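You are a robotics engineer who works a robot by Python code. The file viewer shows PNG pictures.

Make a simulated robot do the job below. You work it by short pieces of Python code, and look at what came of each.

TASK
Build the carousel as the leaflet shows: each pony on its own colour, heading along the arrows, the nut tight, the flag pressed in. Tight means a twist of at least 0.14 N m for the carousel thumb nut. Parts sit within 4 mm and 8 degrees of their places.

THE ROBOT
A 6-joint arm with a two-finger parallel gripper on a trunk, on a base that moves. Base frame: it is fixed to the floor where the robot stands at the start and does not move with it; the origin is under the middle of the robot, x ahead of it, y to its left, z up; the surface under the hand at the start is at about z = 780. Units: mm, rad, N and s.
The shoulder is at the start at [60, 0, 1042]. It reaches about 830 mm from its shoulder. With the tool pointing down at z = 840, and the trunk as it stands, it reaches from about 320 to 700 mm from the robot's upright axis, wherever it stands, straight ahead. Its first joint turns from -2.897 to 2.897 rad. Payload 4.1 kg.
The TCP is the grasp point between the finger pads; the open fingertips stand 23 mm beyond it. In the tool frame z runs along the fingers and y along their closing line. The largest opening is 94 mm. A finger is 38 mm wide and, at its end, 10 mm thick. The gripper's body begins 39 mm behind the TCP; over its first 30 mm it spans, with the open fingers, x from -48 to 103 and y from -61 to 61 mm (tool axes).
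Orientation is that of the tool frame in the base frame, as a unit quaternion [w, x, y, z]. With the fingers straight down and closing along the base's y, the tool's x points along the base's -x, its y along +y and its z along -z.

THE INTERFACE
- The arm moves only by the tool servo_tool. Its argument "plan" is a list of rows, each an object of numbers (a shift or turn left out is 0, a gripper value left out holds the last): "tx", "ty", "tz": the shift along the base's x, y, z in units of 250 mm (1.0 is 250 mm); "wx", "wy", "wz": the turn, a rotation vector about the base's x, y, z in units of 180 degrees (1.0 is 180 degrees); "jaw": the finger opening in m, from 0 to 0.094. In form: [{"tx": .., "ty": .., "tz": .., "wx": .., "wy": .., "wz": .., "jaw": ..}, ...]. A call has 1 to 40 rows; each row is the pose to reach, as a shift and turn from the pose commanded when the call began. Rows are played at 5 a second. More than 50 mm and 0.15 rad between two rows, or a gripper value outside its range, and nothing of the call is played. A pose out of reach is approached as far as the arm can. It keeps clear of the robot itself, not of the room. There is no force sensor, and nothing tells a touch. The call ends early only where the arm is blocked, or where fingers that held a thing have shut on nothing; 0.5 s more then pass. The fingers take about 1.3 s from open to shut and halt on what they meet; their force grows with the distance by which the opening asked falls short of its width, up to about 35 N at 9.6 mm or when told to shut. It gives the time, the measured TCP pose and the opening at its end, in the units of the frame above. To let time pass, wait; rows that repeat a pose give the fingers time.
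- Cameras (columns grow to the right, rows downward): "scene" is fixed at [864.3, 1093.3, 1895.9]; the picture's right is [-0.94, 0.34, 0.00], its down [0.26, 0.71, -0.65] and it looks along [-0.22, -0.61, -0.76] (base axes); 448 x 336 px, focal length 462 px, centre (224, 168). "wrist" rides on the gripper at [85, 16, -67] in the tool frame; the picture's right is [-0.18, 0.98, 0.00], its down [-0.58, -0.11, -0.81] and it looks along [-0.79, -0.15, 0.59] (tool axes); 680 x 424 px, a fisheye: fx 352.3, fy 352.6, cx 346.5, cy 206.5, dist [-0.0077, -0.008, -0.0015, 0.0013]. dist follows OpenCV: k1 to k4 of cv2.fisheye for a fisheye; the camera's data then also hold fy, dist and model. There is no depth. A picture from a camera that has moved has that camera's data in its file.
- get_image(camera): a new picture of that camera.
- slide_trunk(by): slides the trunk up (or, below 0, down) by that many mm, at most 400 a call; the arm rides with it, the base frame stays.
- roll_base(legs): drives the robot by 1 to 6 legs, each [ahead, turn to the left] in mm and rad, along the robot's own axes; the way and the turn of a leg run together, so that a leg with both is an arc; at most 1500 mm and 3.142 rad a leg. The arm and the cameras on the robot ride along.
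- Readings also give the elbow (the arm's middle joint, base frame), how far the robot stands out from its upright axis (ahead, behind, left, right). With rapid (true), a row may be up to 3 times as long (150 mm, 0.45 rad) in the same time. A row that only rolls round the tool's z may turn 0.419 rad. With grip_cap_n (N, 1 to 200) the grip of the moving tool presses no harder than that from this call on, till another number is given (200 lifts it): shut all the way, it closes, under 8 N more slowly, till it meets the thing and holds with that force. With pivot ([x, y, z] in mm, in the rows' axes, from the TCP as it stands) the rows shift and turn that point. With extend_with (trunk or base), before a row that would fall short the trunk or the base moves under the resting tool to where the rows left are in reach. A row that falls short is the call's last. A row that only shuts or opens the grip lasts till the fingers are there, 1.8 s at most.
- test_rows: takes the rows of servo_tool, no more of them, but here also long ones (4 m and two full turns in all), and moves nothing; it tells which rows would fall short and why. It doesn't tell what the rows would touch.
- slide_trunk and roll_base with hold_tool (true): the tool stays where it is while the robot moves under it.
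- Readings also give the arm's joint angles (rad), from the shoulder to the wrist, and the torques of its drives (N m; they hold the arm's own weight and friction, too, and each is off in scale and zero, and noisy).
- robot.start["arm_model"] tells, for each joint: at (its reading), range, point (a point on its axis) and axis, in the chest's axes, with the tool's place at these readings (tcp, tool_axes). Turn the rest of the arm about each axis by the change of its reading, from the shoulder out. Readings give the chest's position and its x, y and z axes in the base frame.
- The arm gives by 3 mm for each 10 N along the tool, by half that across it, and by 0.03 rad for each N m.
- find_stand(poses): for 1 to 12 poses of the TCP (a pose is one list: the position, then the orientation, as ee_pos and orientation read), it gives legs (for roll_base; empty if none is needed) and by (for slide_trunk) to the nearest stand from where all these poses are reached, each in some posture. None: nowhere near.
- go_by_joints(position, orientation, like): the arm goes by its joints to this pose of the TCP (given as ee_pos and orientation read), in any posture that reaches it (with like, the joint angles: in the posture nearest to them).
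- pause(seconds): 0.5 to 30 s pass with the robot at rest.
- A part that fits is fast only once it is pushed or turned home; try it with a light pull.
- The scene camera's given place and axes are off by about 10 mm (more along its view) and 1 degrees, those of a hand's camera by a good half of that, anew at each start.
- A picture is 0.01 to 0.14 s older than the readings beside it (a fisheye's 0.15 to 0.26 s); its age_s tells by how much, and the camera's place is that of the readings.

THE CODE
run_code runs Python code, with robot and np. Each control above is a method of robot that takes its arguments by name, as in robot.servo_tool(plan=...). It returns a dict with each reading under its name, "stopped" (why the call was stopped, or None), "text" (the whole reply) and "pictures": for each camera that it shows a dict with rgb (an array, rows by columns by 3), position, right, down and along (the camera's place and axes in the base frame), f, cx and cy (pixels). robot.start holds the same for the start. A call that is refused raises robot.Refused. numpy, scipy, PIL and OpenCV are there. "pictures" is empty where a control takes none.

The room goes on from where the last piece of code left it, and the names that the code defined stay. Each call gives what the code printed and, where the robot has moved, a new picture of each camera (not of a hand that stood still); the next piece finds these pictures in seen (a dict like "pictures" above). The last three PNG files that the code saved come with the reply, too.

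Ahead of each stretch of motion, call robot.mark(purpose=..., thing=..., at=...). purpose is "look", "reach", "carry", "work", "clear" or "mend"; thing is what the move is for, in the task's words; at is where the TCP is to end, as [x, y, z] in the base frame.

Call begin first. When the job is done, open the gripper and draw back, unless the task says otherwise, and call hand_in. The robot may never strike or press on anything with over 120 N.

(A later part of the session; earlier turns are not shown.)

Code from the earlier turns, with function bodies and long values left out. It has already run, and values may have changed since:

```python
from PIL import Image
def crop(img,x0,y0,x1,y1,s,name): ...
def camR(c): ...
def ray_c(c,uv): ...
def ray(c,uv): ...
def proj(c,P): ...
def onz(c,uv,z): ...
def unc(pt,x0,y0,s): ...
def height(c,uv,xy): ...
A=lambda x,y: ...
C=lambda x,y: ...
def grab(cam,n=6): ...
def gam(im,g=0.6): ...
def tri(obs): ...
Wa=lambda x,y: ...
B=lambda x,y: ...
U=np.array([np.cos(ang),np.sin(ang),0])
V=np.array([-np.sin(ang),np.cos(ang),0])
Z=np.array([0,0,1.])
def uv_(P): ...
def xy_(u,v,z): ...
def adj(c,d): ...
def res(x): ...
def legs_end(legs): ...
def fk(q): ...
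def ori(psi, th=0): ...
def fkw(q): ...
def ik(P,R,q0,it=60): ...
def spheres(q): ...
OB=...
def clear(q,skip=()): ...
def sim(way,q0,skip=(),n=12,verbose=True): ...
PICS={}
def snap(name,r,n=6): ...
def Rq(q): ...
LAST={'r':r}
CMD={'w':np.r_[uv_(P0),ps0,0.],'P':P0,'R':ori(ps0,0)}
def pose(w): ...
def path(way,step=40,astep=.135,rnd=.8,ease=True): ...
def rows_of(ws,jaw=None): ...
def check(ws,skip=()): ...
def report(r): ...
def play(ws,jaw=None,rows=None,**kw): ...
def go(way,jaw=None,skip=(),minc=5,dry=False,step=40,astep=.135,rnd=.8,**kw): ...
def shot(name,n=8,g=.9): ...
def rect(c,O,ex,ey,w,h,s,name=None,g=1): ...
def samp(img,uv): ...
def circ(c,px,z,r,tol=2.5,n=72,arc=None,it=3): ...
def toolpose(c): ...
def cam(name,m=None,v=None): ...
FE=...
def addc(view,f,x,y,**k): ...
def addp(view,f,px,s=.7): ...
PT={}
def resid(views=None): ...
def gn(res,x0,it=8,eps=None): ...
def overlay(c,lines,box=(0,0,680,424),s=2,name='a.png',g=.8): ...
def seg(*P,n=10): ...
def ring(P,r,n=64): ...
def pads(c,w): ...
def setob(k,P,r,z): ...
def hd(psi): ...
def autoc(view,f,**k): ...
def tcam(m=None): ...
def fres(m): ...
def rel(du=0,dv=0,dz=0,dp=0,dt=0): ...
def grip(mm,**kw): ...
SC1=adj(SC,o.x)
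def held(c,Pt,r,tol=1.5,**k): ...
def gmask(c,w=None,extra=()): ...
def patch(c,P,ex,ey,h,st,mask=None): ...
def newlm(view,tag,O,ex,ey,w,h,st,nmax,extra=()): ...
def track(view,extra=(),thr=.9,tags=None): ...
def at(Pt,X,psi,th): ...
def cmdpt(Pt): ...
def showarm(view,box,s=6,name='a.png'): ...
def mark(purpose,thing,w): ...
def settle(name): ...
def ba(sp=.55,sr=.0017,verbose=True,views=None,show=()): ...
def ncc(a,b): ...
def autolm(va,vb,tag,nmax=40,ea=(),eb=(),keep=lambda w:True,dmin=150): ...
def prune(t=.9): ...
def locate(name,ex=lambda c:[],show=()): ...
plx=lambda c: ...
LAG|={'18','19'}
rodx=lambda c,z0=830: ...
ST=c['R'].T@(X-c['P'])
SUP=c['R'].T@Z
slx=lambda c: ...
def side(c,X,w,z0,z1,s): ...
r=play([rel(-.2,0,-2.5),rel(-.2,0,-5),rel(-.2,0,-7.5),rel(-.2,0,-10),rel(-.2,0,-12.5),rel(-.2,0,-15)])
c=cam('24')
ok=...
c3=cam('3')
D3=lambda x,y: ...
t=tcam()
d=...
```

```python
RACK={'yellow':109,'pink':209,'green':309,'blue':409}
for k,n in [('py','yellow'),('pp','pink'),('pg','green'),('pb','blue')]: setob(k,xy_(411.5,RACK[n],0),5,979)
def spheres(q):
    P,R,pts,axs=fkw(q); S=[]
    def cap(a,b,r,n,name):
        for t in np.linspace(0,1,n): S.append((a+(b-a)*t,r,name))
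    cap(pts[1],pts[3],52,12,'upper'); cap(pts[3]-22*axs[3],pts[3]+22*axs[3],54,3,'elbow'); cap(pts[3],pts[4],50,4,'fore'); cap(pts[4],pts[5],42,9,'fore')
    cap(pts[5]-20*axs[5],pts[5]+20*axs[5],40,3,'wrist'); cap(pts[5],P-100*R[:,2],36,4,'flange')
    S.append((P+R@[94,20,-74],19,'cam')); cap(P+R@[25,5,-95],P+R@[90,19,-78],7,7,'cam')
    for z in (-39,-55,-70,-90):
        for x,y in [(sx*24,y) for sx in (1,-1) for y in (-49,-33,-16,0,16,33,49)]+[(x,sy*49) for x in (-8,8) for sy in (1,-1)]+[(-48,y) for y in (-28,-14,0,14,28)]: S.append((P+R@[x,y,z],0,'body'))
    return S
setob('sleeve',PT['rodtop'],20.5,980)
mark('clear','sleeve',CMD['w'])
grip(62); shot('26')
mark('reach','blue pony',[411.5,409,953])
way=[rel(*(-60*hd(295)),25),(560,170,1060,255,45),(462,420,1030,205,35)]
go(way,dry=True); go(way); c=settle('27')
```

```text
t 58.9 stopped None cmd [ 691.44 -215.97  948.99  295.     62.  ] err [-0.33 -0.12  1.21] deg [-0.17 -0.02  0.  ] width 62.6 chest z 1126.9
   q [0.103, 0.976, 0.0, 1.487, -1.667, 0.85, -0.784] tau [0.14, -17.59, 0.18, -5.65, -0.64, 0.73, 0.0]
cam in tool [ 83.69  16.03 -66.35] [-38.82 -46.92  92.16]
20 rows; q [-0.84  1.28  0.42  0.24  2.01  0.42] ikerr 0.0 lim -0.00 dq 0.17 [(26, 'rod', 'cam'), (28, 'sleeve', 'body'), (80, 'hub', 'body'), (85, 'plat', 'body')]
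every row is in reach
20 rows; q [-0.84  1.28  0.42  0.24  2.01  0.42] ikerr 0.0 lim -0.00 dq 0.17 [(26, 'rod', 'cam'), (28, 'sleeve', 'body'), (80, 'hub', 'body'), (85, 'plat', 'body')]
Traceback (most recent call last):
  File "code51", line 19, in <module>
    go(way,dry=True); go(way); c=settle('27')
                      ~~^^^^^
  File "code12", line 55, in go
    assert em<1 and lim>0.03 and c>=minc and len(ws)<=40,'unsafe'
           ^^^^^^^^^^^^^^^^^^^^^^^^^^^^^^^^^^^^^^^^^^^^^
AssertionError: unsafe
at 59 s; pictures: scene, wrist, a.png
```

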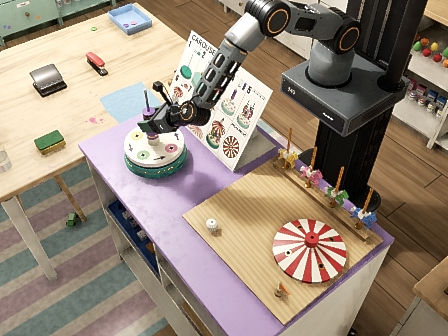

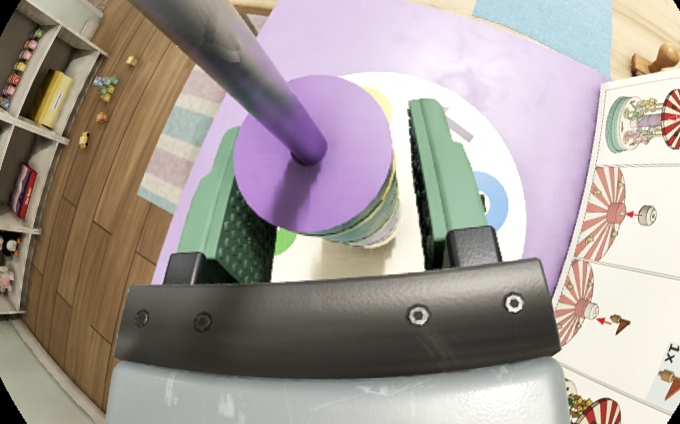

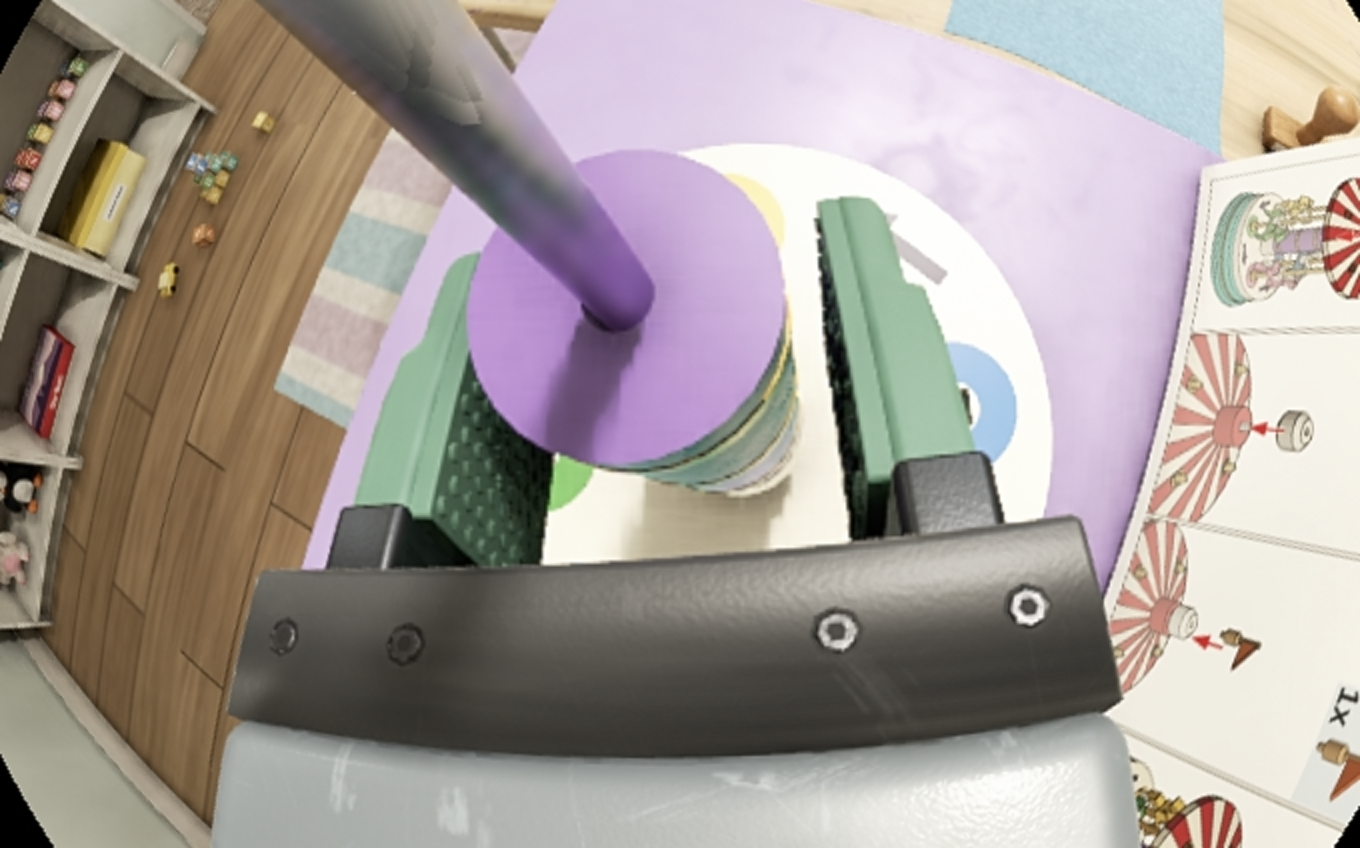

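```python
c=cam('26'); track('26',[ring(PT['rodtop']-84*Z,23)]+rodx(c,980),thr=.92); ba(); c=cam('26')
d=circ(c,Wa(620,298),980,20,2.5); X=c['position']+(d['ctr']-c['position'])*20/d['r']; print('sleeve top',uv_(X),d['frac'])
AX=np.array([693.6,-223.2])
def sock(a): return AX+66*hd(a)
q0=LAST['r']['joint angles']
seq=[CMD['w'],rel(*(-60*hd(295)),25),(540,170,1060,255,42),(440,375,1025,207,30),(411.5,409,953,205,30),(411.5,409,1000,205,30),(470,330,1030,190,30),(600,-100,1060,90,30),(*sock(204.5),1030,49.5,30),(*sock(204.5),996,49.5,30),
 (*sock(204.5),1070,49.5,30),(430,180,1030,200,30),(411.5,209,953,205,30),(411.5,209,1000,205,30),(*sock(114.5),1030,319.5,30),(*sock(114.5),996,319.5,30),
 (*sock(114.5),1070,319.5,30),(420,330,1030,250,40),(411.5,309,953,250,40),(411.5,309,1000,250,40),(700,-60,1030,270,40),(*sock(24.5),1025,274.5,40),(*sock(24.5),996,274.5,40),(*sock(55),996,300,40),(*sock(85),996,320,40),(*sock(110),996,330,40)]
sim(seq,q0);
```

```text
26 tracked 19 ['L6', 'M3', 'F0', 'F4', 'G2', 'A3', 'A4', 'A6', 'A7', 'A8', 'A9', 'A12', 'A14', 'A15', 'A19', 'A21', 'A22', 'A24', 'A26']
chi2 99.3 dof 590 mount [ 2.16  4.55 -1.17] [ 0.26 -0.07 -0.4 ] sd [0.61 0.41 0.69] [0.08 0.08 0.08]
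22 [ 0.11 -0.09 -0.11] [-0.01  0.    0.  ] n 4 maxres 0.59
23 [ 0.28 -0.19 -0.7 ] [ 0.04 -0.04  0.06] n 45 maxres 0.30
26 [ 0.21  0.19 -0.19] [ 0.05 -0.02  0.03] n 19 maxres 0.36
sleeve top [ 694.46 -223.23  980.44] 0.75
[ 666.08 -161.59  973.99  295.     62.  ] q [ 0.    0.85  1.65 -1.61  0.92 -0.74] err 0 lim 0.92 q6 0.86 (18, 'rod', 'cam') [(74, 'rod', 'cam'), (78, 'sleeve', 'body')]
[ 540.  170. 1060.  255.   42.] q [-0.59  0.74  1.36 -0.47  1.62 -0.62] err 0 lim 0.39 q6 0.97 (104, 'rod', 'cam') [(129, 'pp', 'body'), (152, 'pg', 'body')]
[ 440.  375. 1025.  207.   30.] q [-0.83  0.91  1.1   0.17  1.63  0.3 ] err 0 lim 0.29 q6 1.63 (82, 'pb', 'body') [(82, 'pb', 'body'), (104, 'pg', 'body')]
[411.5 409.  953.  205.   30. ] q [-0.89  1.05  1.07  0.21  1.5   0.37] err 0 lim 0.39 q6 1.50 (20, 'pb', 'body') [(20, 'pb', 'body'), (57, 'pg', 'body')]
[ 411.5  409.  1000.   205.    30. ] q [-0.89  0.97  1.07  0.21  1.58  0.39] err 0 lim 0.43 q6 1.51 (24, 'pb', 'body') [(55, 'pb', 'body'), (86, 'pg', 'body')]
[ 470.  330. 1030.  190.   30.] q [-0.69  0.84  1.22  0.24  1.55  0.44] err 0 lim 0.43 q6 1.55 (59, 'pb', 'body') [(109, 'pb', 'body'), (111, 'pg', 'body')]
[ 600. -100. 1060.   90.   30.] q [0.33 0.63 1.48 0.52 1.26 1.  ] err 0 lim 0.52 q6 1.26 (85, 'rod', 'body') [(85, 'rod', 'body'), (114, 'sleeve', 'body')]
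[ 633.54 -250.57 1030.     49.5    30.  ] q [0.57 0.79 1.3  0.6  1.06 1.39] err 0 lim 0.76 q6 1.06 (31, 'rod', 'body') [(55, 'rod', 'body'), (103, 'sleeve', 'body')]
[ 633.54 -250.57  996.     49.5    30.  ] q [0.57 0.85 1.31 0.63 1.01 1.34] err 0 lim 0.95 q6 1.01 (27, 'rod', 'cam') [(27, 'rod', 'cam'), (73, 'sleeve', 'body')]
[ 633.54 -250.57 1070.     49.5    30.  ] q [0.57 0.74 1.27 0.58 1.14 1.44] err 0 lim 0.87 q6 1.02 (34, 'rod', 'cam') [(75, 'rod', 'body'), (137, 'sleeve', 'body')]
[ 430.  180. 1030.  200.   30.] q [-0.52  0.51  1.79  0.08  1.36  0.12] err 0 lim 0.65 q6 1.19 (58, 'rod', 'body') [(84, 'pp', 'body'), (102, 'py', 'body')]
[411.5 209.  953.  205.   30. ] q [-0.61  0.67  1.8   0.08  1.19  0.1 ] err 0 lim 0.67 q6 1.19 (20, 'pp', 'body') [(20, 'pp', 'body'), (37, 'pg', 'body')]
[ 411.5  209.  1000.   205.    30. ] q [-0.61  0.57  1.8   0.08  1.29  0.11] err 0 lim 0.72 q6 1.19 (24, 'pp', 'body') [(55, 'pp', 'body'), (56, 'pg', 'body')]
[ 666.23 -163.14 1030.    319.5    30.  ] q [ 0.17  0.61  1.62 -0.53  0.5  -2.21] err 0 lim 0.71 q6 0.50 (57, 'rod', 'body') [(57, 'rod', 'body'), (103, 'sleeve', 'body')]
[ 666.23 -163.14  996.    319.5    30.  ] q [ 0.17  0.67  1.63 -0.61  0.44 -2.12] err 0 lim 0.80 q6 0.44 (27, 'rod', 'cam') [(27, 'rod', 'cam'), (73, 'sleeve', 'body')]
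[ 666.23 -163.14 1070.    319.5    30.  ] q [ 0.17  0.55  1.59 -0.46  0.59 -2.3 ] err 0 lim 0.71 q6 0.45 (34, 'rod', 'cam') [(77, 'rod', 'body'), (137, 'sleeve', 'body')]
[ 420.  330. 1030.  250.   40.] q [-0.93  0.85  1.26 -0.2   1.71 -0.27] err 0 lim 0.30 q6 0.62 (50, 'pb', 'body') [(50, 'pb', 'body'), (90, 'pg', 'body')]
[411.5 309.  953.  250.   40. ] q [-0.92  0.92  1.38 -0.21  1.51 -0.24] err 0 lim 0.32 q6 1.51 (8, 'pb', 'body') [(9, 'pb', 'body'), (19, 'pg', 'body')]
[ 411.5  309.  1000.   250.    40. ] q [-0.92  0.83  1.39 -0.21  1.59 -0.26] err 0 lim 0.42 q6 1.52 (9, 'pb', 'body') [(34, 'pb', 'body'), (52, 'pg', 'body')]
[ 700.  -60. 1030.  270.   40.] q [-0.13  0.94  1.08 -0.73  1.29 -1.19] err 0 lim 0.45 q6 1.29 (41, 'pg', 'body') [(142, 'rod', 'cam'), (161, 'leaf', 'upper')]
[ 753.66 -195.83 1025.    274.5    40.  ] q [ 0.09  1.19  0.64 -0.73  1.25 -1.55] err 0 lim 0.61 q6 1.24 (30, 'rod', 'body') [(30, 'rod', 'body'), (76, 'sleeve', 'body')]
[ 753.66 -195.83  996.    274.5    40.  ] q [ 0.09  1.22  0.65 -0.74  1.22 -1.51] err 0 lim 0.61 q6 1.22 (29, 'rod', 'body') [(29, 'rod', 'body'), (54, 'sleeve', 'body')]
[ 731.46 -169.14  996.    300.     40.  ] q [ 0.09  0.91  1.26 -0.89  0.73 -1.59] err 0 lim 0.71 q6 0.73 (29, 'rod', 'body') [(34, 'rod', 'body'), (57, 'sleeve', 'body')]
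[ 699.35 -157.45  996.    320.     40.  ] q [ 0.13  0.73  1.59 -1.06  0.4  -1.67] err 0 lim 0.98 q6 0.40 (34, 'rod', 'body') [(41, 'rod', 'cam'), (63, 'sleeve', 'body')]
[ 671.03 -161.18  996.    330.     40.  ] q [ 0.18  0.64  1.75 -1.24  0.22 -1.66] err 0 lim 0.81 q6 0.22 (40, 'rod', 'cam') [(40, 'rod', 'cam'), (71, 'sleeve', 'body')]
at 59 s; pictures: none, as the robot has not moved
```

```python
way=[rel(*(-60*hd(295)),25),(540,170,1060,255,42),(436,385,1025,206,30)]
go(way,dry=True); go(way,jaw=40); c=settle('27')
```

```text
19 rows; q [-0.84  0.93  1.07  0.18  1.64  0.33] ikerr 0.0 lim 0.28 dq 0.15 [(27, 'rod', 'cam'), (29, 'sleeve', 'body'), (81, 'hub', 'body'), (82, 'pb', 'body')]
every row is in reach
19 rows; q [-0.84  0.93  1.07  0.18  1.64  0.33] ikerr 0.0 lim 0.28 dq 0.15 [(27, 'rod', 'cam'), (29, 'sleeve', 'body'), (81, 'hub', 'body'), (82, 'pb', 'body')]
t 63.2 stopped None cmd [ 436.  385. 1025.  206.   30.] err [-0.33  0.8   1.1 ] deg [-0.13  0.16 -0.01] width 40.4 chest z 1126.9
   q [-0.841, 0.935, 0.0, 1.056, 0.182, 1.646, 0.335] tau [0.01, -18.2, 0.21, -6.69, 0.26, 0.64, -0.02]
t 63.7 stopped None cmd [ 436.  385. 1025.  206.   30.] err [-0.36  1.02  1.  ] deg [0.04 0.28 0.15] width 40.4 chest z 1126.9
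   q [-0.841, 0.935, 0.0, 1.056, 0.183, 1.646, 0.333] tau [0.01, -17.59, 0.23, -6.35, 0.19, 0.53, -0.01]
cam in tool [ 84.76  17.42 -65.48] [-38.81 -46.93  92.39]
at 64 s; pictures: scene, wrist, a.png
```

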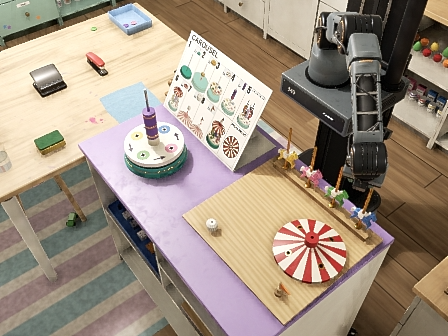

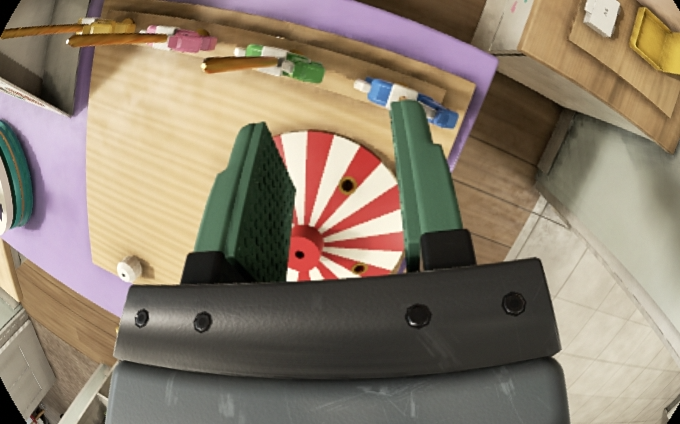

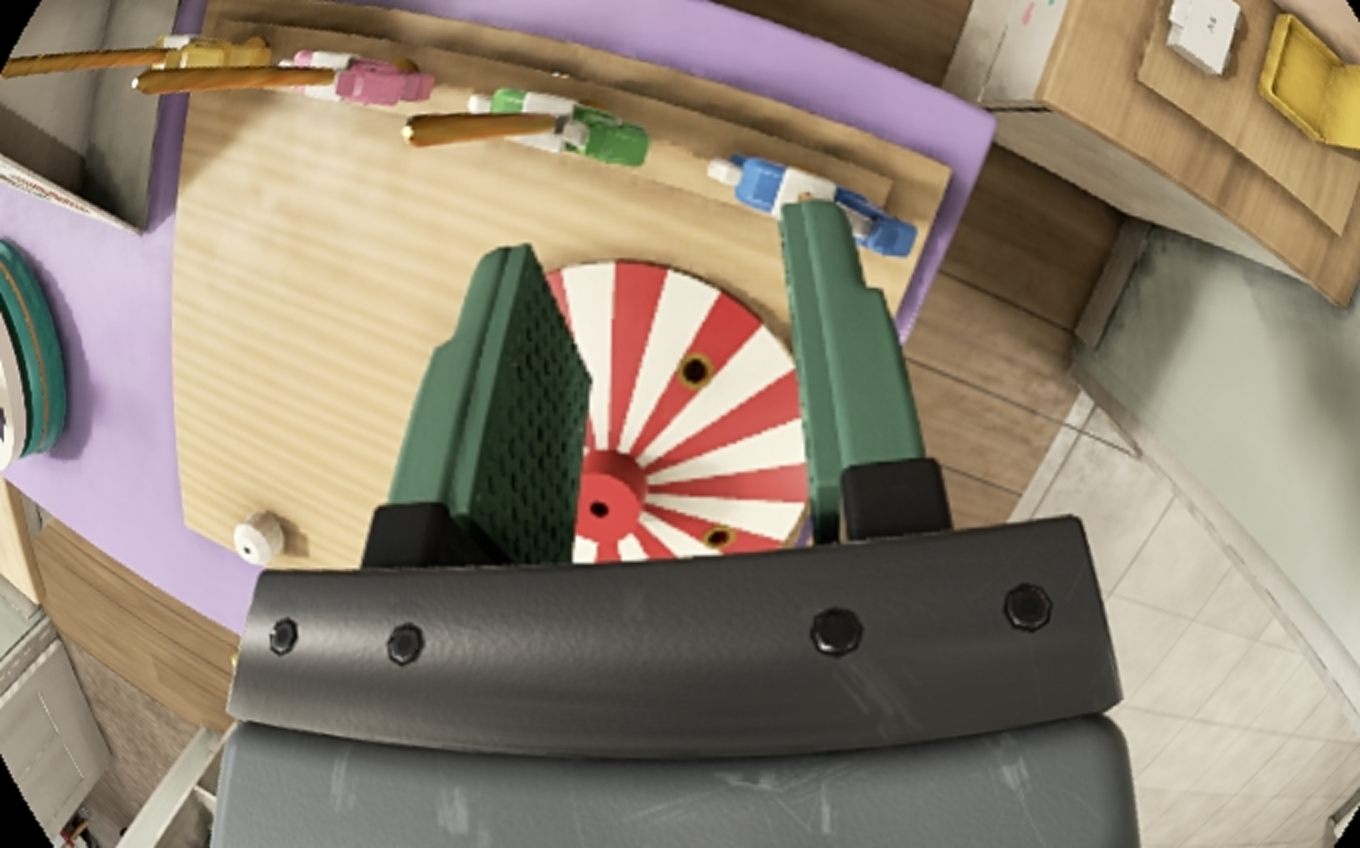

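```python
autoc('27','roofhub'); addp('27','nut',Wa(247,550),.6); addp('27','bc1',Wa(185,526),1)
FE['rh1']=(815,9); addc('27','rh1',695,370,tol=2); FE['rh2']=(815,9)
track('27',thr=.93); ba(show=['roofhub']); c=cam('27')
L=[(seg(xy_(411.5,v,805),xy_(411.5,v,978)),(255,0,0)) for v in RACK.values()]
overlay(c,L,(0,0,480,160),3,'a.png')
for px in (Wa(408,131),Wa(137,83)): print([uv_(onz(c,px,z)) for z in (975,978,981)])
rect(c,xy_(380,240,865),V,U,230,64,6,'b.png');
```

```text
27 roofhub [0.53 0.21] r 4.14 frac 1.00
27 rh1 [0.22 0.11] r 9.00 frac 0.49
27 tracked 0 []
chi2 100.0 dof 596 mount [ 2.21  4.53 -1.22] [ 0.27 -0.08 -0.39] sd [0.59 0.39 0.69] [0.08 0.07 0.07]
23 [ 0.27 -0.19 -0.69] [ 0.04 -0.03  0.06] n 45 maxres 0.30
26 [ 0.22  0.19 -0.2 ] [ 0.05 -0.02  0.03] n 19 maxres 0.36
27 [-0.04 -0.11  0.01] [-0.01  0.01 -0.04] n 3 maxres 0.42
roofhub [571.88 369.75 856.74] [0.47 0.49 1.08]
[array([411.72, 307.9 , 975.  ]), array([411.28, 309.44, 978.  ]), array([410.85, 310.98, 981.  ])]
[array([411.71, 205.42, 975.  ]), array([411.28, 208.97, 978.  ]), array([410.84, 212.52, 981.  ])]
at 64 s; pictures: a.png, b.png
```

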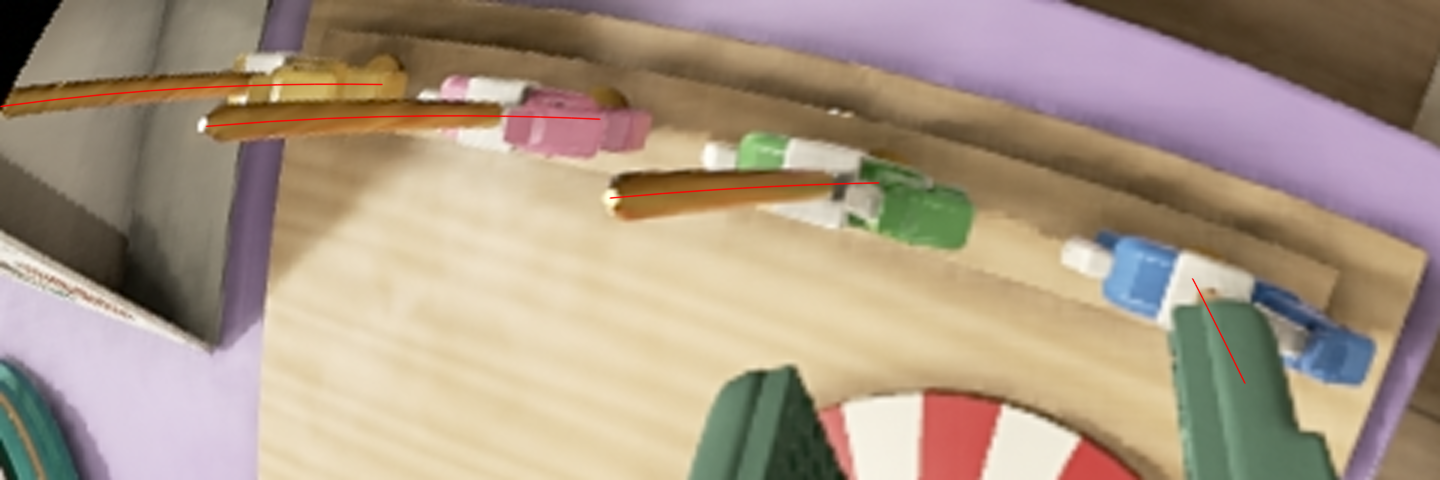

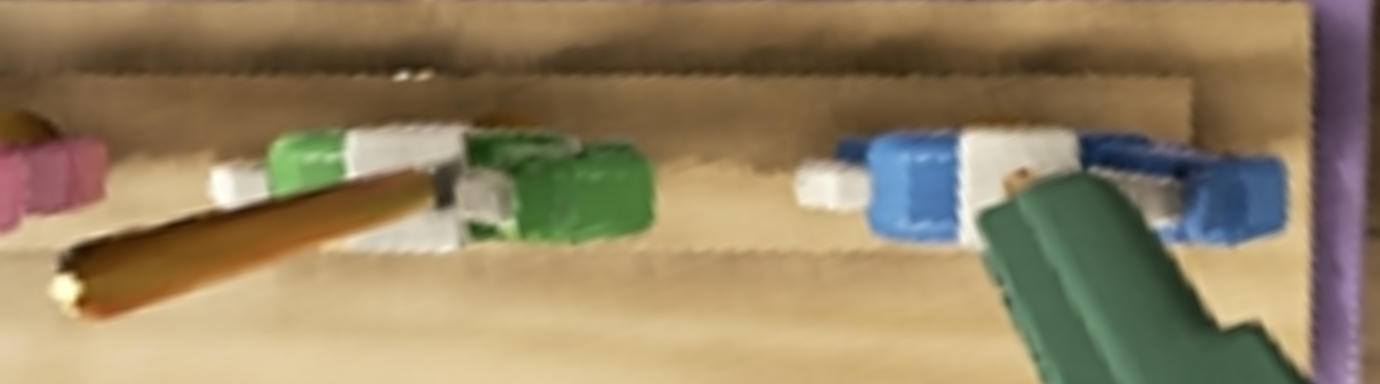

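```python
go([(414,408,1008,205,30),(412,409.3,953,205,30)],jaw=30,step=25,rnd=.5); c=settle('28')
L=[(seg(xy_(411.3,409.3,805),xy_(411.3,409.3,978)),(255,0,0)),(ring(xy_(411.3,409.3,804),10.5),(0,255,0))]
overlay(c,L,(250,50,480,260),6,'b.png');
```

```text
6 rows; q [-0.89  1.05  1.07  0.21  1.51  0.37] ikerr 0.0 lim 0.38 dq 0.04 [(20, 'pb', 'body'), (57, 'pg', 'body'), (131, 'roofhub', 'body'), (144, 'roof3', 'body')]
t 65.2 stopped None cmd [412.  409.3 953.  205.   30. ] err [0.43 0.75 0.3 ] deg [-0.    0.19  0.05] width 29.5 chest z 1126.9
   q [-0.895, 1.054, 0.0, 1.059, 0.216, 1.515, 0.374] tau [-0.05, -17.78, 0.03, -6.31, 0.23, 0.57, 0.03]
t 65.7 stopped None cmd [412.  409.3 953.  205.   30. ] err [0.56 0.81 0.2 ] deg [-0.    0.19  0.05] width 29.5 chest z 1126.9
   q [-0.895, 1.054, 0.0, 1.058, 0.216, 1.515, 0.374] tau [0.04, -18.59, 0.02, -6.02, 0.15, 0.59, -0.02]
cam in tool [ 87.28  15.79 -66.87] [-38.79 -46.7   92.3 ]
at 66 s; pictures: scene, wrist, a.png, b.png
```

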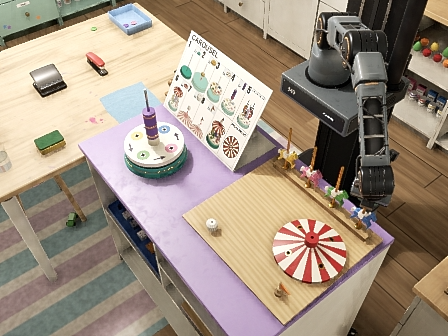

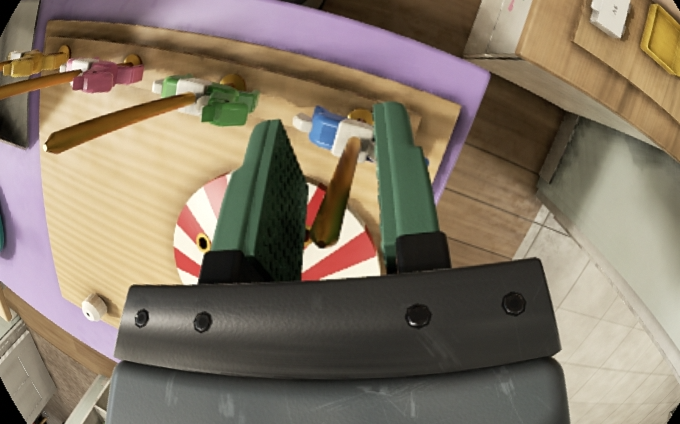

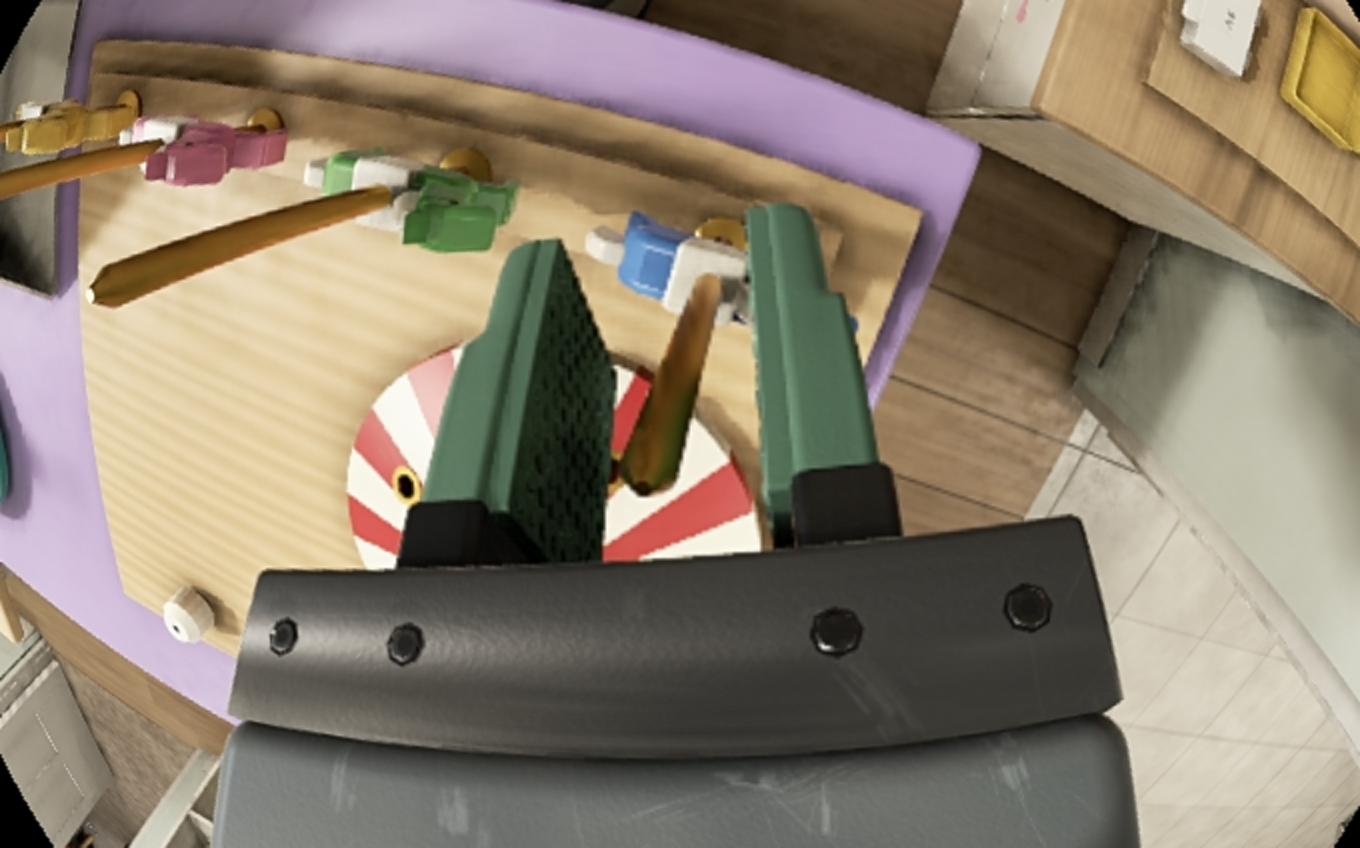

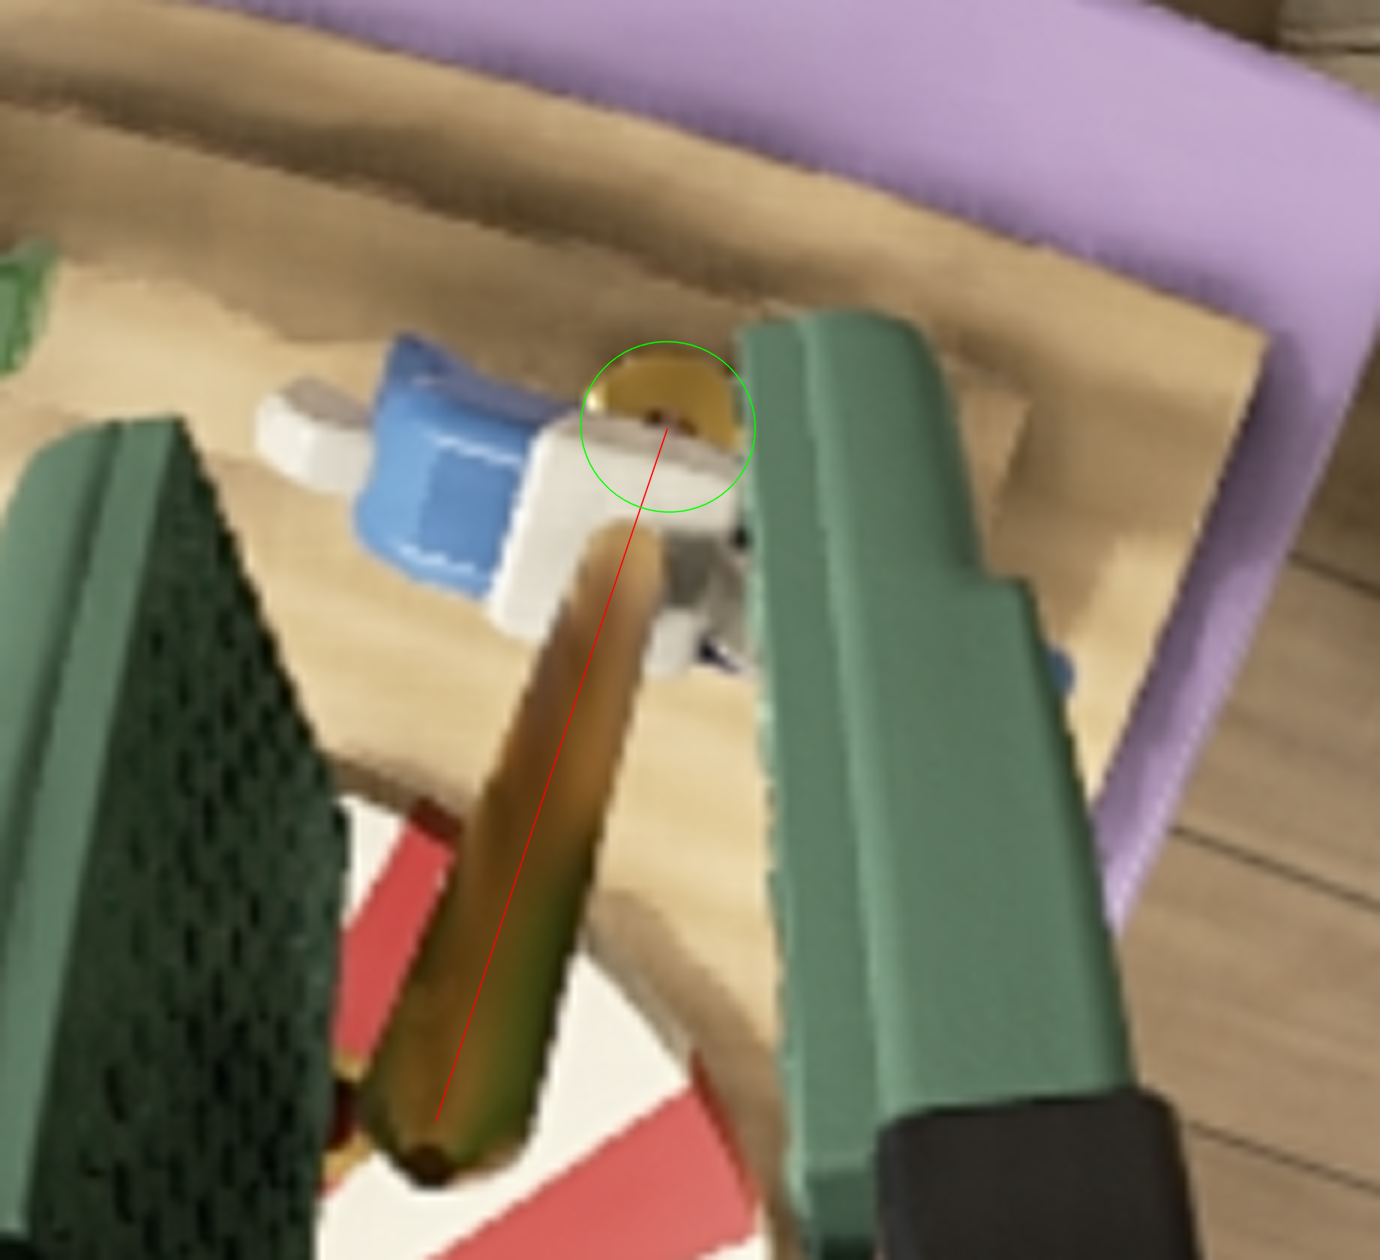

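```python
addp('27','gtip',Wa(408,131),.4); addp('28','gtip',Wa(90,295),.4); addp('28','nut',Wa(176,628),.6); addp('28','bc1',Wa(124,593),1)
autolm('28','27','B',25,keep=lambda w:not(385<w[0]<440 and w[1]<460 and w[2]>800) and not (460<w[0]<780 and 100<w[1]<480 and w[2]>780),dmin=200); track('27',thr=.92,tags='B'); ba(); prune(); ba(show=['gtip'])
c=cam('28'); tip=unc((430,1165),250,50,6)
for z in (978,980,982): print(uv_(onz(c,tip,z)))
for v,k,arc in [('28',409.3,(110,265)),('28',309.3,(100,260)),('12',109,None)]:
    for z in (802,804):
        d=circ(cam(v),proj(cam(v),xy_(411.5,k,z))[0],z,10,1.8,arc=arc); print(v,uv_(d['ctr']),d['r'],d['frac'])
print(uv_(c['P']))
im=np.hstack([side(c,xy_(411.3,409.3,0),30,800,995,6),side(c,PT['gtip'],30,800,995,6)]); Image.fromarray(gam(im,.7).astype(np.uint8)).save('a.png')
overlay(cam('14'),[(seg(xy_(u,74,z),xy_(u,200,z)),col) for u in (429,) for z,col in [(786,(0,0,255)),(802,(255,0,0))]],(590,130,680,424),4,'b.png');
```

```text
B 20
27 tracked 16 ['B0', 'B2', 'B3', 'B4', 'B6', 'B7', 'B8', 'B9', 'B10', 'B11', 'B12', 'B14', 'B15', 'B17', 'B18', 'B19']
chi2 180.4 dof 617 mount [ 2.2   4.55 -1.19] [ 0.27 -0.07 -0.39] sd [0.58 0.39 0.69] [0.08 0.07 0.07]
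26 [ 0.21  0.19 -0.19] [ 0.05 -0.02  0.03] n 19 maxres 0.36
27 [ 0.22 -0.22 -0.16] [-0.03  0.   -0.04] n 20 maxres 2.35
28 [-0.28  0.18  0.09] [0.03 0.01 0.02] n 19 maxres 0.26
pruned [('27', 'B10')]
chi2 113.1 dof 616 mount [ 2.2   4.55 -1.19] [ 0.27 -0.07 -0.39] sd [0.58 0.39 0.69] [0.08 0.07 0.07]
26 [ 0.21  0.19 -0.19] [ 0.05 -0.02  0.03] n 19 maxres 0.36
27 [ 0.2  -0.19 -0.17] [-0.03 -0.   -0.04] n 19 maxres 0.47
28 [-0.26  0.15  0.1 ] [0.03 0.02 0.01] n 18 maxres 0.24
gtip [410.99 311.17 981.31] [0.72 0.78 1.34]
[413.24 409.78 978.  ]
[412.03 409.8  980.  ]
[410.82 409.82 982.  ]
28 [413.16 409.59 802.  ] 10.855762949079171 0.8472222222222222
28 [412.83 409.61 804.  ] 10.797878342555732 0.8333333333333334
28 [412.84 307.9  802.  ] 11.402129194521093 0.9305555555555556
28 [412.46 308.71 804.  ] 11.303516688915758 0.9166666666666666
12 [409.13 109.05 802.  ] 10.26569446621628 0.4861111111111111
12 [410.33 109.65 804.  ] 10.165778647896103 0.5277777777777778
[411.19 409.83 953.95]
at 66 s; pictures: a.png, b.png
```

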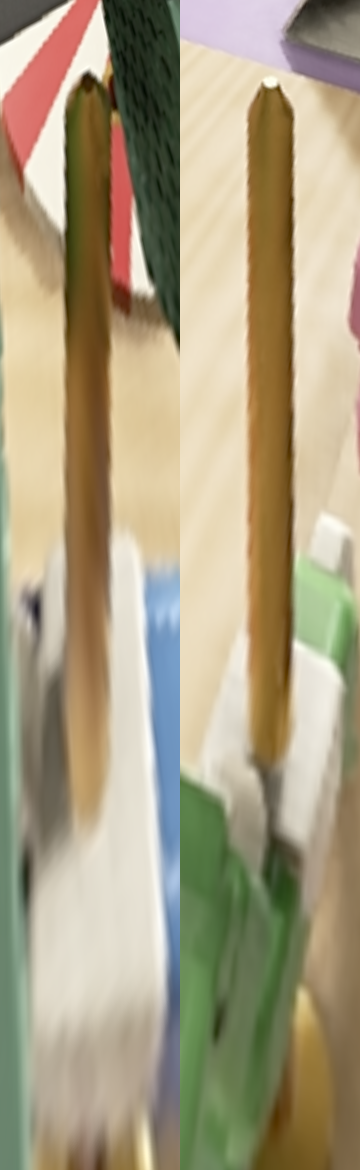

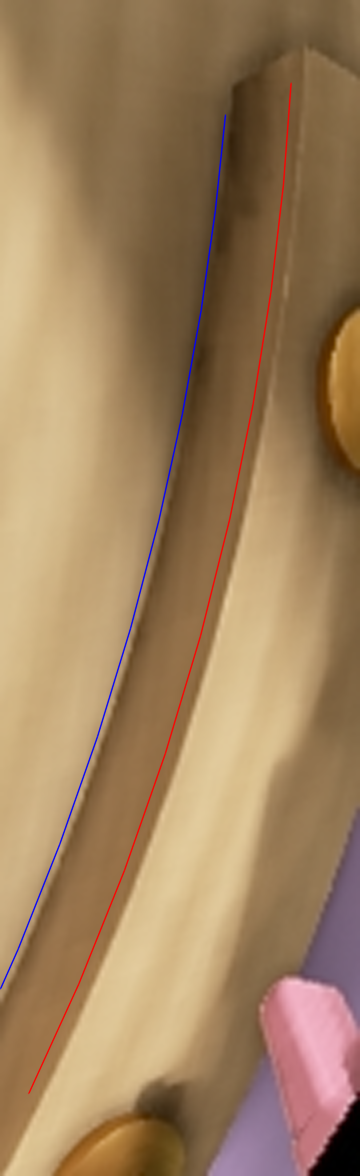

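```python
HELD=[]
_sph=spheres
def spheres(q):
    S=_sph(q)
    if HELD:
        P,R,_,_=fkw(q); S+=[(P+R@p_,r_,'held') for p_,r_ in HELD]
    return S
def totool(c,X): return c['R'].T@(np.array(X)-c['P'])
def ponyinit(c,uv):
    return dict(ref=c,foot=totool(c,xy_(*uv,804)),up=c['R'].T@Z,head=c['R'].T@V)
def ponysph(PN):
    f,u_,h=PN['foot'],PN['up'],PN['head']
    return [(f-9*u_,7),(f+6*u_,11)]+[(f+z*u_+x*h,14) for z,x in [(50,0),(50,25),(50,-30),(25,-28),(25,28),(80,32)]]
PN=ponyinit(cam('28'),(412.2,409.7))
grip(0,grip_cap_n=20); shot('29')
HELD[:]=ponysph(PN); OB.pop('pb')
tgt=at(PN['foot'],xy_(*sock(204.5),845+26),205-155.5,30); print(tgt)
mark('carry','blue pony',[*tgt[:2],995])
way=[rel(0,0,45),(480,390,1045,197,30),(560,150,1055,150,30),(590,-150,1050,80,30),(600,-245,1035,55,30),tgt]
ws=path(way,rnd=.5); ws=np.vstack([[rel(0,0,5)],ws]); print(ws[:5]); em,lim,cl=check(ws,('table',)); print(robot.test_rows(plan=rows_of(ws))['text'])
```

```text
t 67.7 stopped None cmd [412.  409.3 953.  205.   30. ] err [-1.82  2.18  0.3 ] deg [-0.11  0.19  0.08] width 7.4 chest z 1126.9
   q [-0.897, 1.054, 0.0, 1.059, 0.215, 1.513, 0.374] tau [0.01, -18.31, 0.06, -6.05, 0.28, 0.6, -0.01]
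cam in tool [ 84.13  13.96 -66.97] [-38.88 -46.84  92.34]
[ 635.13 -250.12 1020.94   49.5    30.  ]
[[ 412.    409.3   958.    205.     30.  ]
 [ 412.37  409.2   968.4   204.96   30.  ]
 [ 420.36  406.93  997.7   204.02   30.  ]
 [ 448.1   398.9  1022.83  200.73   30.  ]
 [ 477.19  383.02 1041.43  195.98   30.  ]]
26 rows; q [0.56 0.81 1.3  0.61 1.05 1.38] ikerr 0.0 lim 0.28 dq 0.13 [(5, 'table', 'held'), (9, 'plat', 'held'), (31, 'sleeve', 'held'), (35, 'hub', 'held')]
every row is in reach
at 68 s; pictures: scene, wrist, a.png
```

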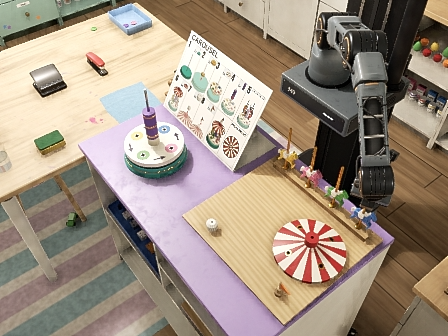

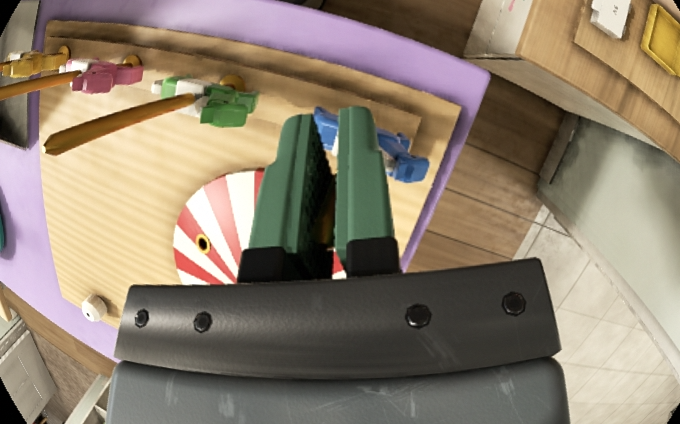

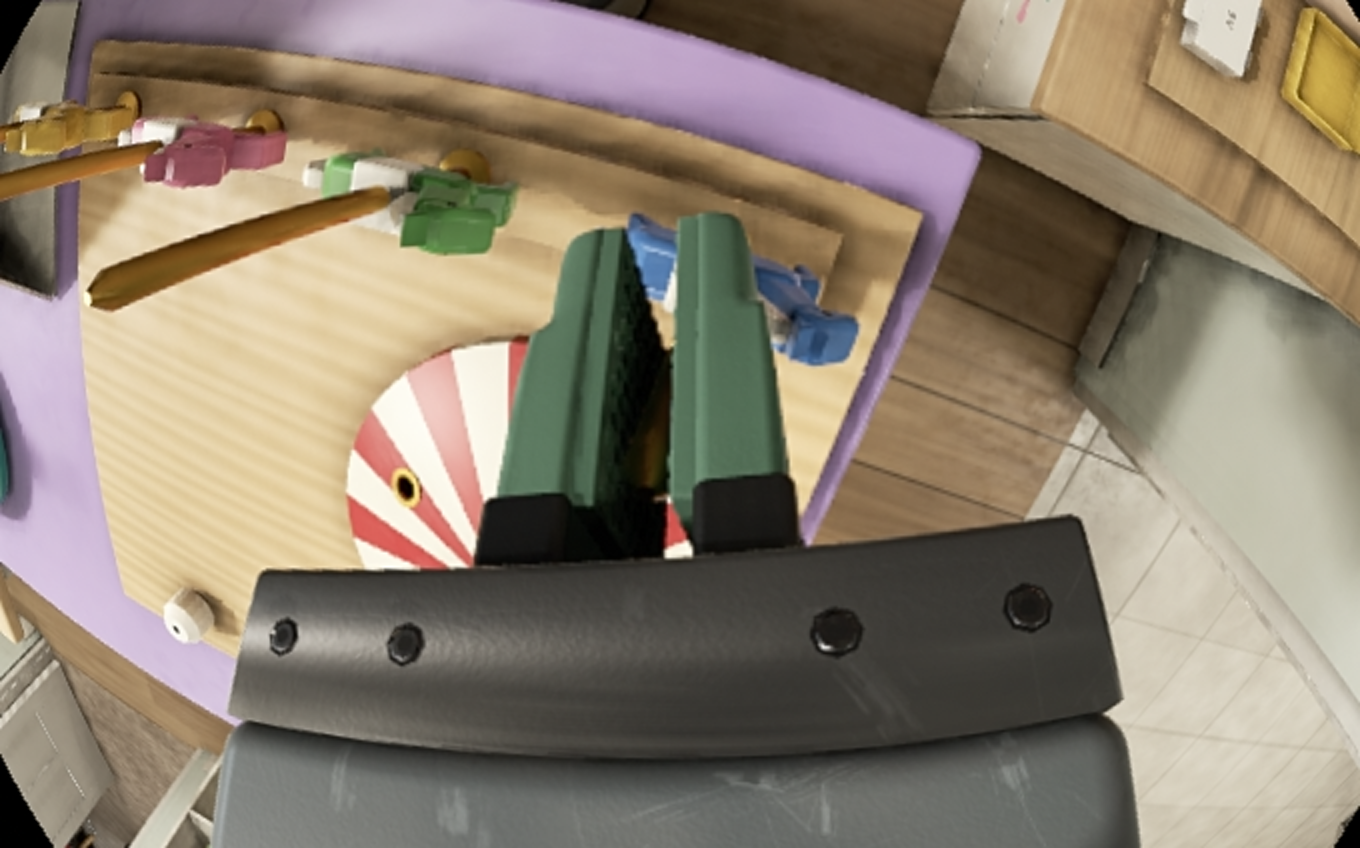

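```python
track('29',thr=.92); addp('29','gtip',Wa(87,298),.5); ba(); prune(); ba()
c28=cam('28'); c29=cam('29'); print(uv_(c29['P']-c28['P']))
Xf=c28['P']+c28['R']@PN['foot']; PN=ponyinit(c29,uv_(Xf)[:2]); print(PN['foot'])
def lifted(pre,way,**k):
    w0=CMD['w'].copy(); CMD['w']=np.array(pre[-1]); ws=path(way,**k); CMD['w']=w0
    return np.vstack([pre,ws])
tgt=at(PN['foot'],xy_(*sock(204.5),845+26),205-155.5,30)
ws=lifted([rel(0,0,4),rel(0,0,12),rel(0,0,24)],[rel(3,0,48),(480,390,1045,197,30),(560,150,1055,150,30),(590,-150,1050,80,30),(600,-245,1035,55,30),tgt],rnd=.5)
check(ws); play(ws)
def heldx(c): return [np.vstack([ring(c['P']+c['R']@p_,r_,12) for p_,r_ in HELD])]
def carx(c): return [np.vstack([ring(xy_(*AX,z),22,16) for z in (846,981)]),np.vstack([ring(xy_(*AX,z),6,12) for z in (981,min(1064,c['position'][2]-12))])]
c=locate('30',lambda c:heldx(c)+carx(c))
```

```text
29 tracked 18 ['B0', 'B2', 'B3', 'B4', 'B6', 'B7', 'B8', 'B9', 'B10', 'B11', 'B12', 'B13', 'B14', 'B15', 'B16', 'B17', 'B18', 'B19']
chi2 162.0 dof 651 mount [ 2.25  4.52 -1.21] [ 0.28 -0.07 -0.37] sd [0.57 0.39 0.69] [0.08 0.07 0.07]
27 [ 0.22 -0.03 -0.14] [-0.03 -0.03 -0.05] n 19 maxres 0.50
28 [-0.3   0.43  0.06] [ 0.01 -0.01  0.01] n 21 maxres 1.29
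29 [-0.02 -0.47 -0.03] [0.03 0.07 0.  ] n 19 maxres 0.45
pruned [('28', 'B10')]
chi2 123.8 dof 650 mount [ 2.25  4.52 -1.2 ] [ 0.27 -0.07 -0.38] sd [0.57 0.39 0.69] [0.08 0.07 0.07]
27 [ 0.22 -0.04 -0.15] [-0.03 -0.03 -0.05] n 19 maxres 0.50
28 [-0.27  0.37  0.04] [ 0.02 -0.01  0.01] n 20 maxres 0.19
29 [-0.06 -0.41  0.01] [0.02 0.06 0.  ] n 18 maxres 0.37
[-0.46  0.34 -0.66]
[-76.07  -1.21 128.39]
27 rows; q [0.56 0.81 1.3  0.61 1.05 1.38] ikerr 0.0 lim 0.28 dq 0.14 [(4, 'table', 'held'), (8, 'plat', 'held'), (31, 'sleeve', 'held'), (34, 'hub', 'held')]
t 73.6 stopped None cmd [ 635.56 -250.08 1020.23   49.5    30.  ] err [0.82 0.75 1.17] deg [-0.04 -0.09 -0.03] width 7.4 chest z 1126.9
   q [0.56, 0.812, 0.0, 1.3, 0.611, 1.045, 1.381] tau [0.17, -17.84, 0.0, -6.63, 0.63, 0.06, -0.07]
t 74.1 stopped None cmd [ 635.56 -250.08 1020.23   49.5    30.  ] err [0.91 0.72 0.97] deg [-0.01 -0.2  -0.05] width 7.4 chest z 1126.9
   q [0.56, 0.81, 0.0, 1.3, 0.611, 1.044, 1.379] tau [0.15, -17.18, 0.09, -7.1, 0.54, 0.17, -0.01]
cam in tool [ 83.68  16.07 -66.78] [-38.89 -46.72  92.25]
30 tracked 11 ['L1', 'L10', 'M0', 'M2', 'M4', 'M5', 'M6', 'M7', 'M8', 'G0', 'A25']
chi2 791559.2 dof 665 mount [ 2.19  4.51 -1.29] [ 0.27 -0.08 -0.37] sd [0.51 0.34 0.59] [0.07 0.06 0.06]
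28 [-0.28  0.38  0.04] [ 0.02 -0.    0.01] n 20 maxres 0.19
29 [-0.06 -0.41  0.  ] [0.02 0.06 0.  ] n 18 maxres 0.37
30 [-0.13 -0.21  0.18] [-0.02  0.02  0.01] n 11 maxres 24.95
pruned [('10', 'G0'), ('30', 'G0')]
chi2 124.5 dof 664 mount [ 2.19  4.51 -1.29] [ 0.27 -0.08 -0.37] sd [0.51 0.34 0.59] [0.07 0.06 0.06]
28 [-0.28  0.37  0.04] [ 0.02 -0.    0.01] n 20 maxres 0.19
29 [-0.06 -0.41  0.  ] [0.02 0.06 0.  ] n 18 maxres 0.37
30 [-0.13 -0.21  0.18] [-0.02  0.02  0.01] n 10 maxres 0.07
actual-cmd [0.72 0.05 0.87] [-0.07 -0.21  0.03]
at 74 s; pictures: scene, wrist, a.png
```

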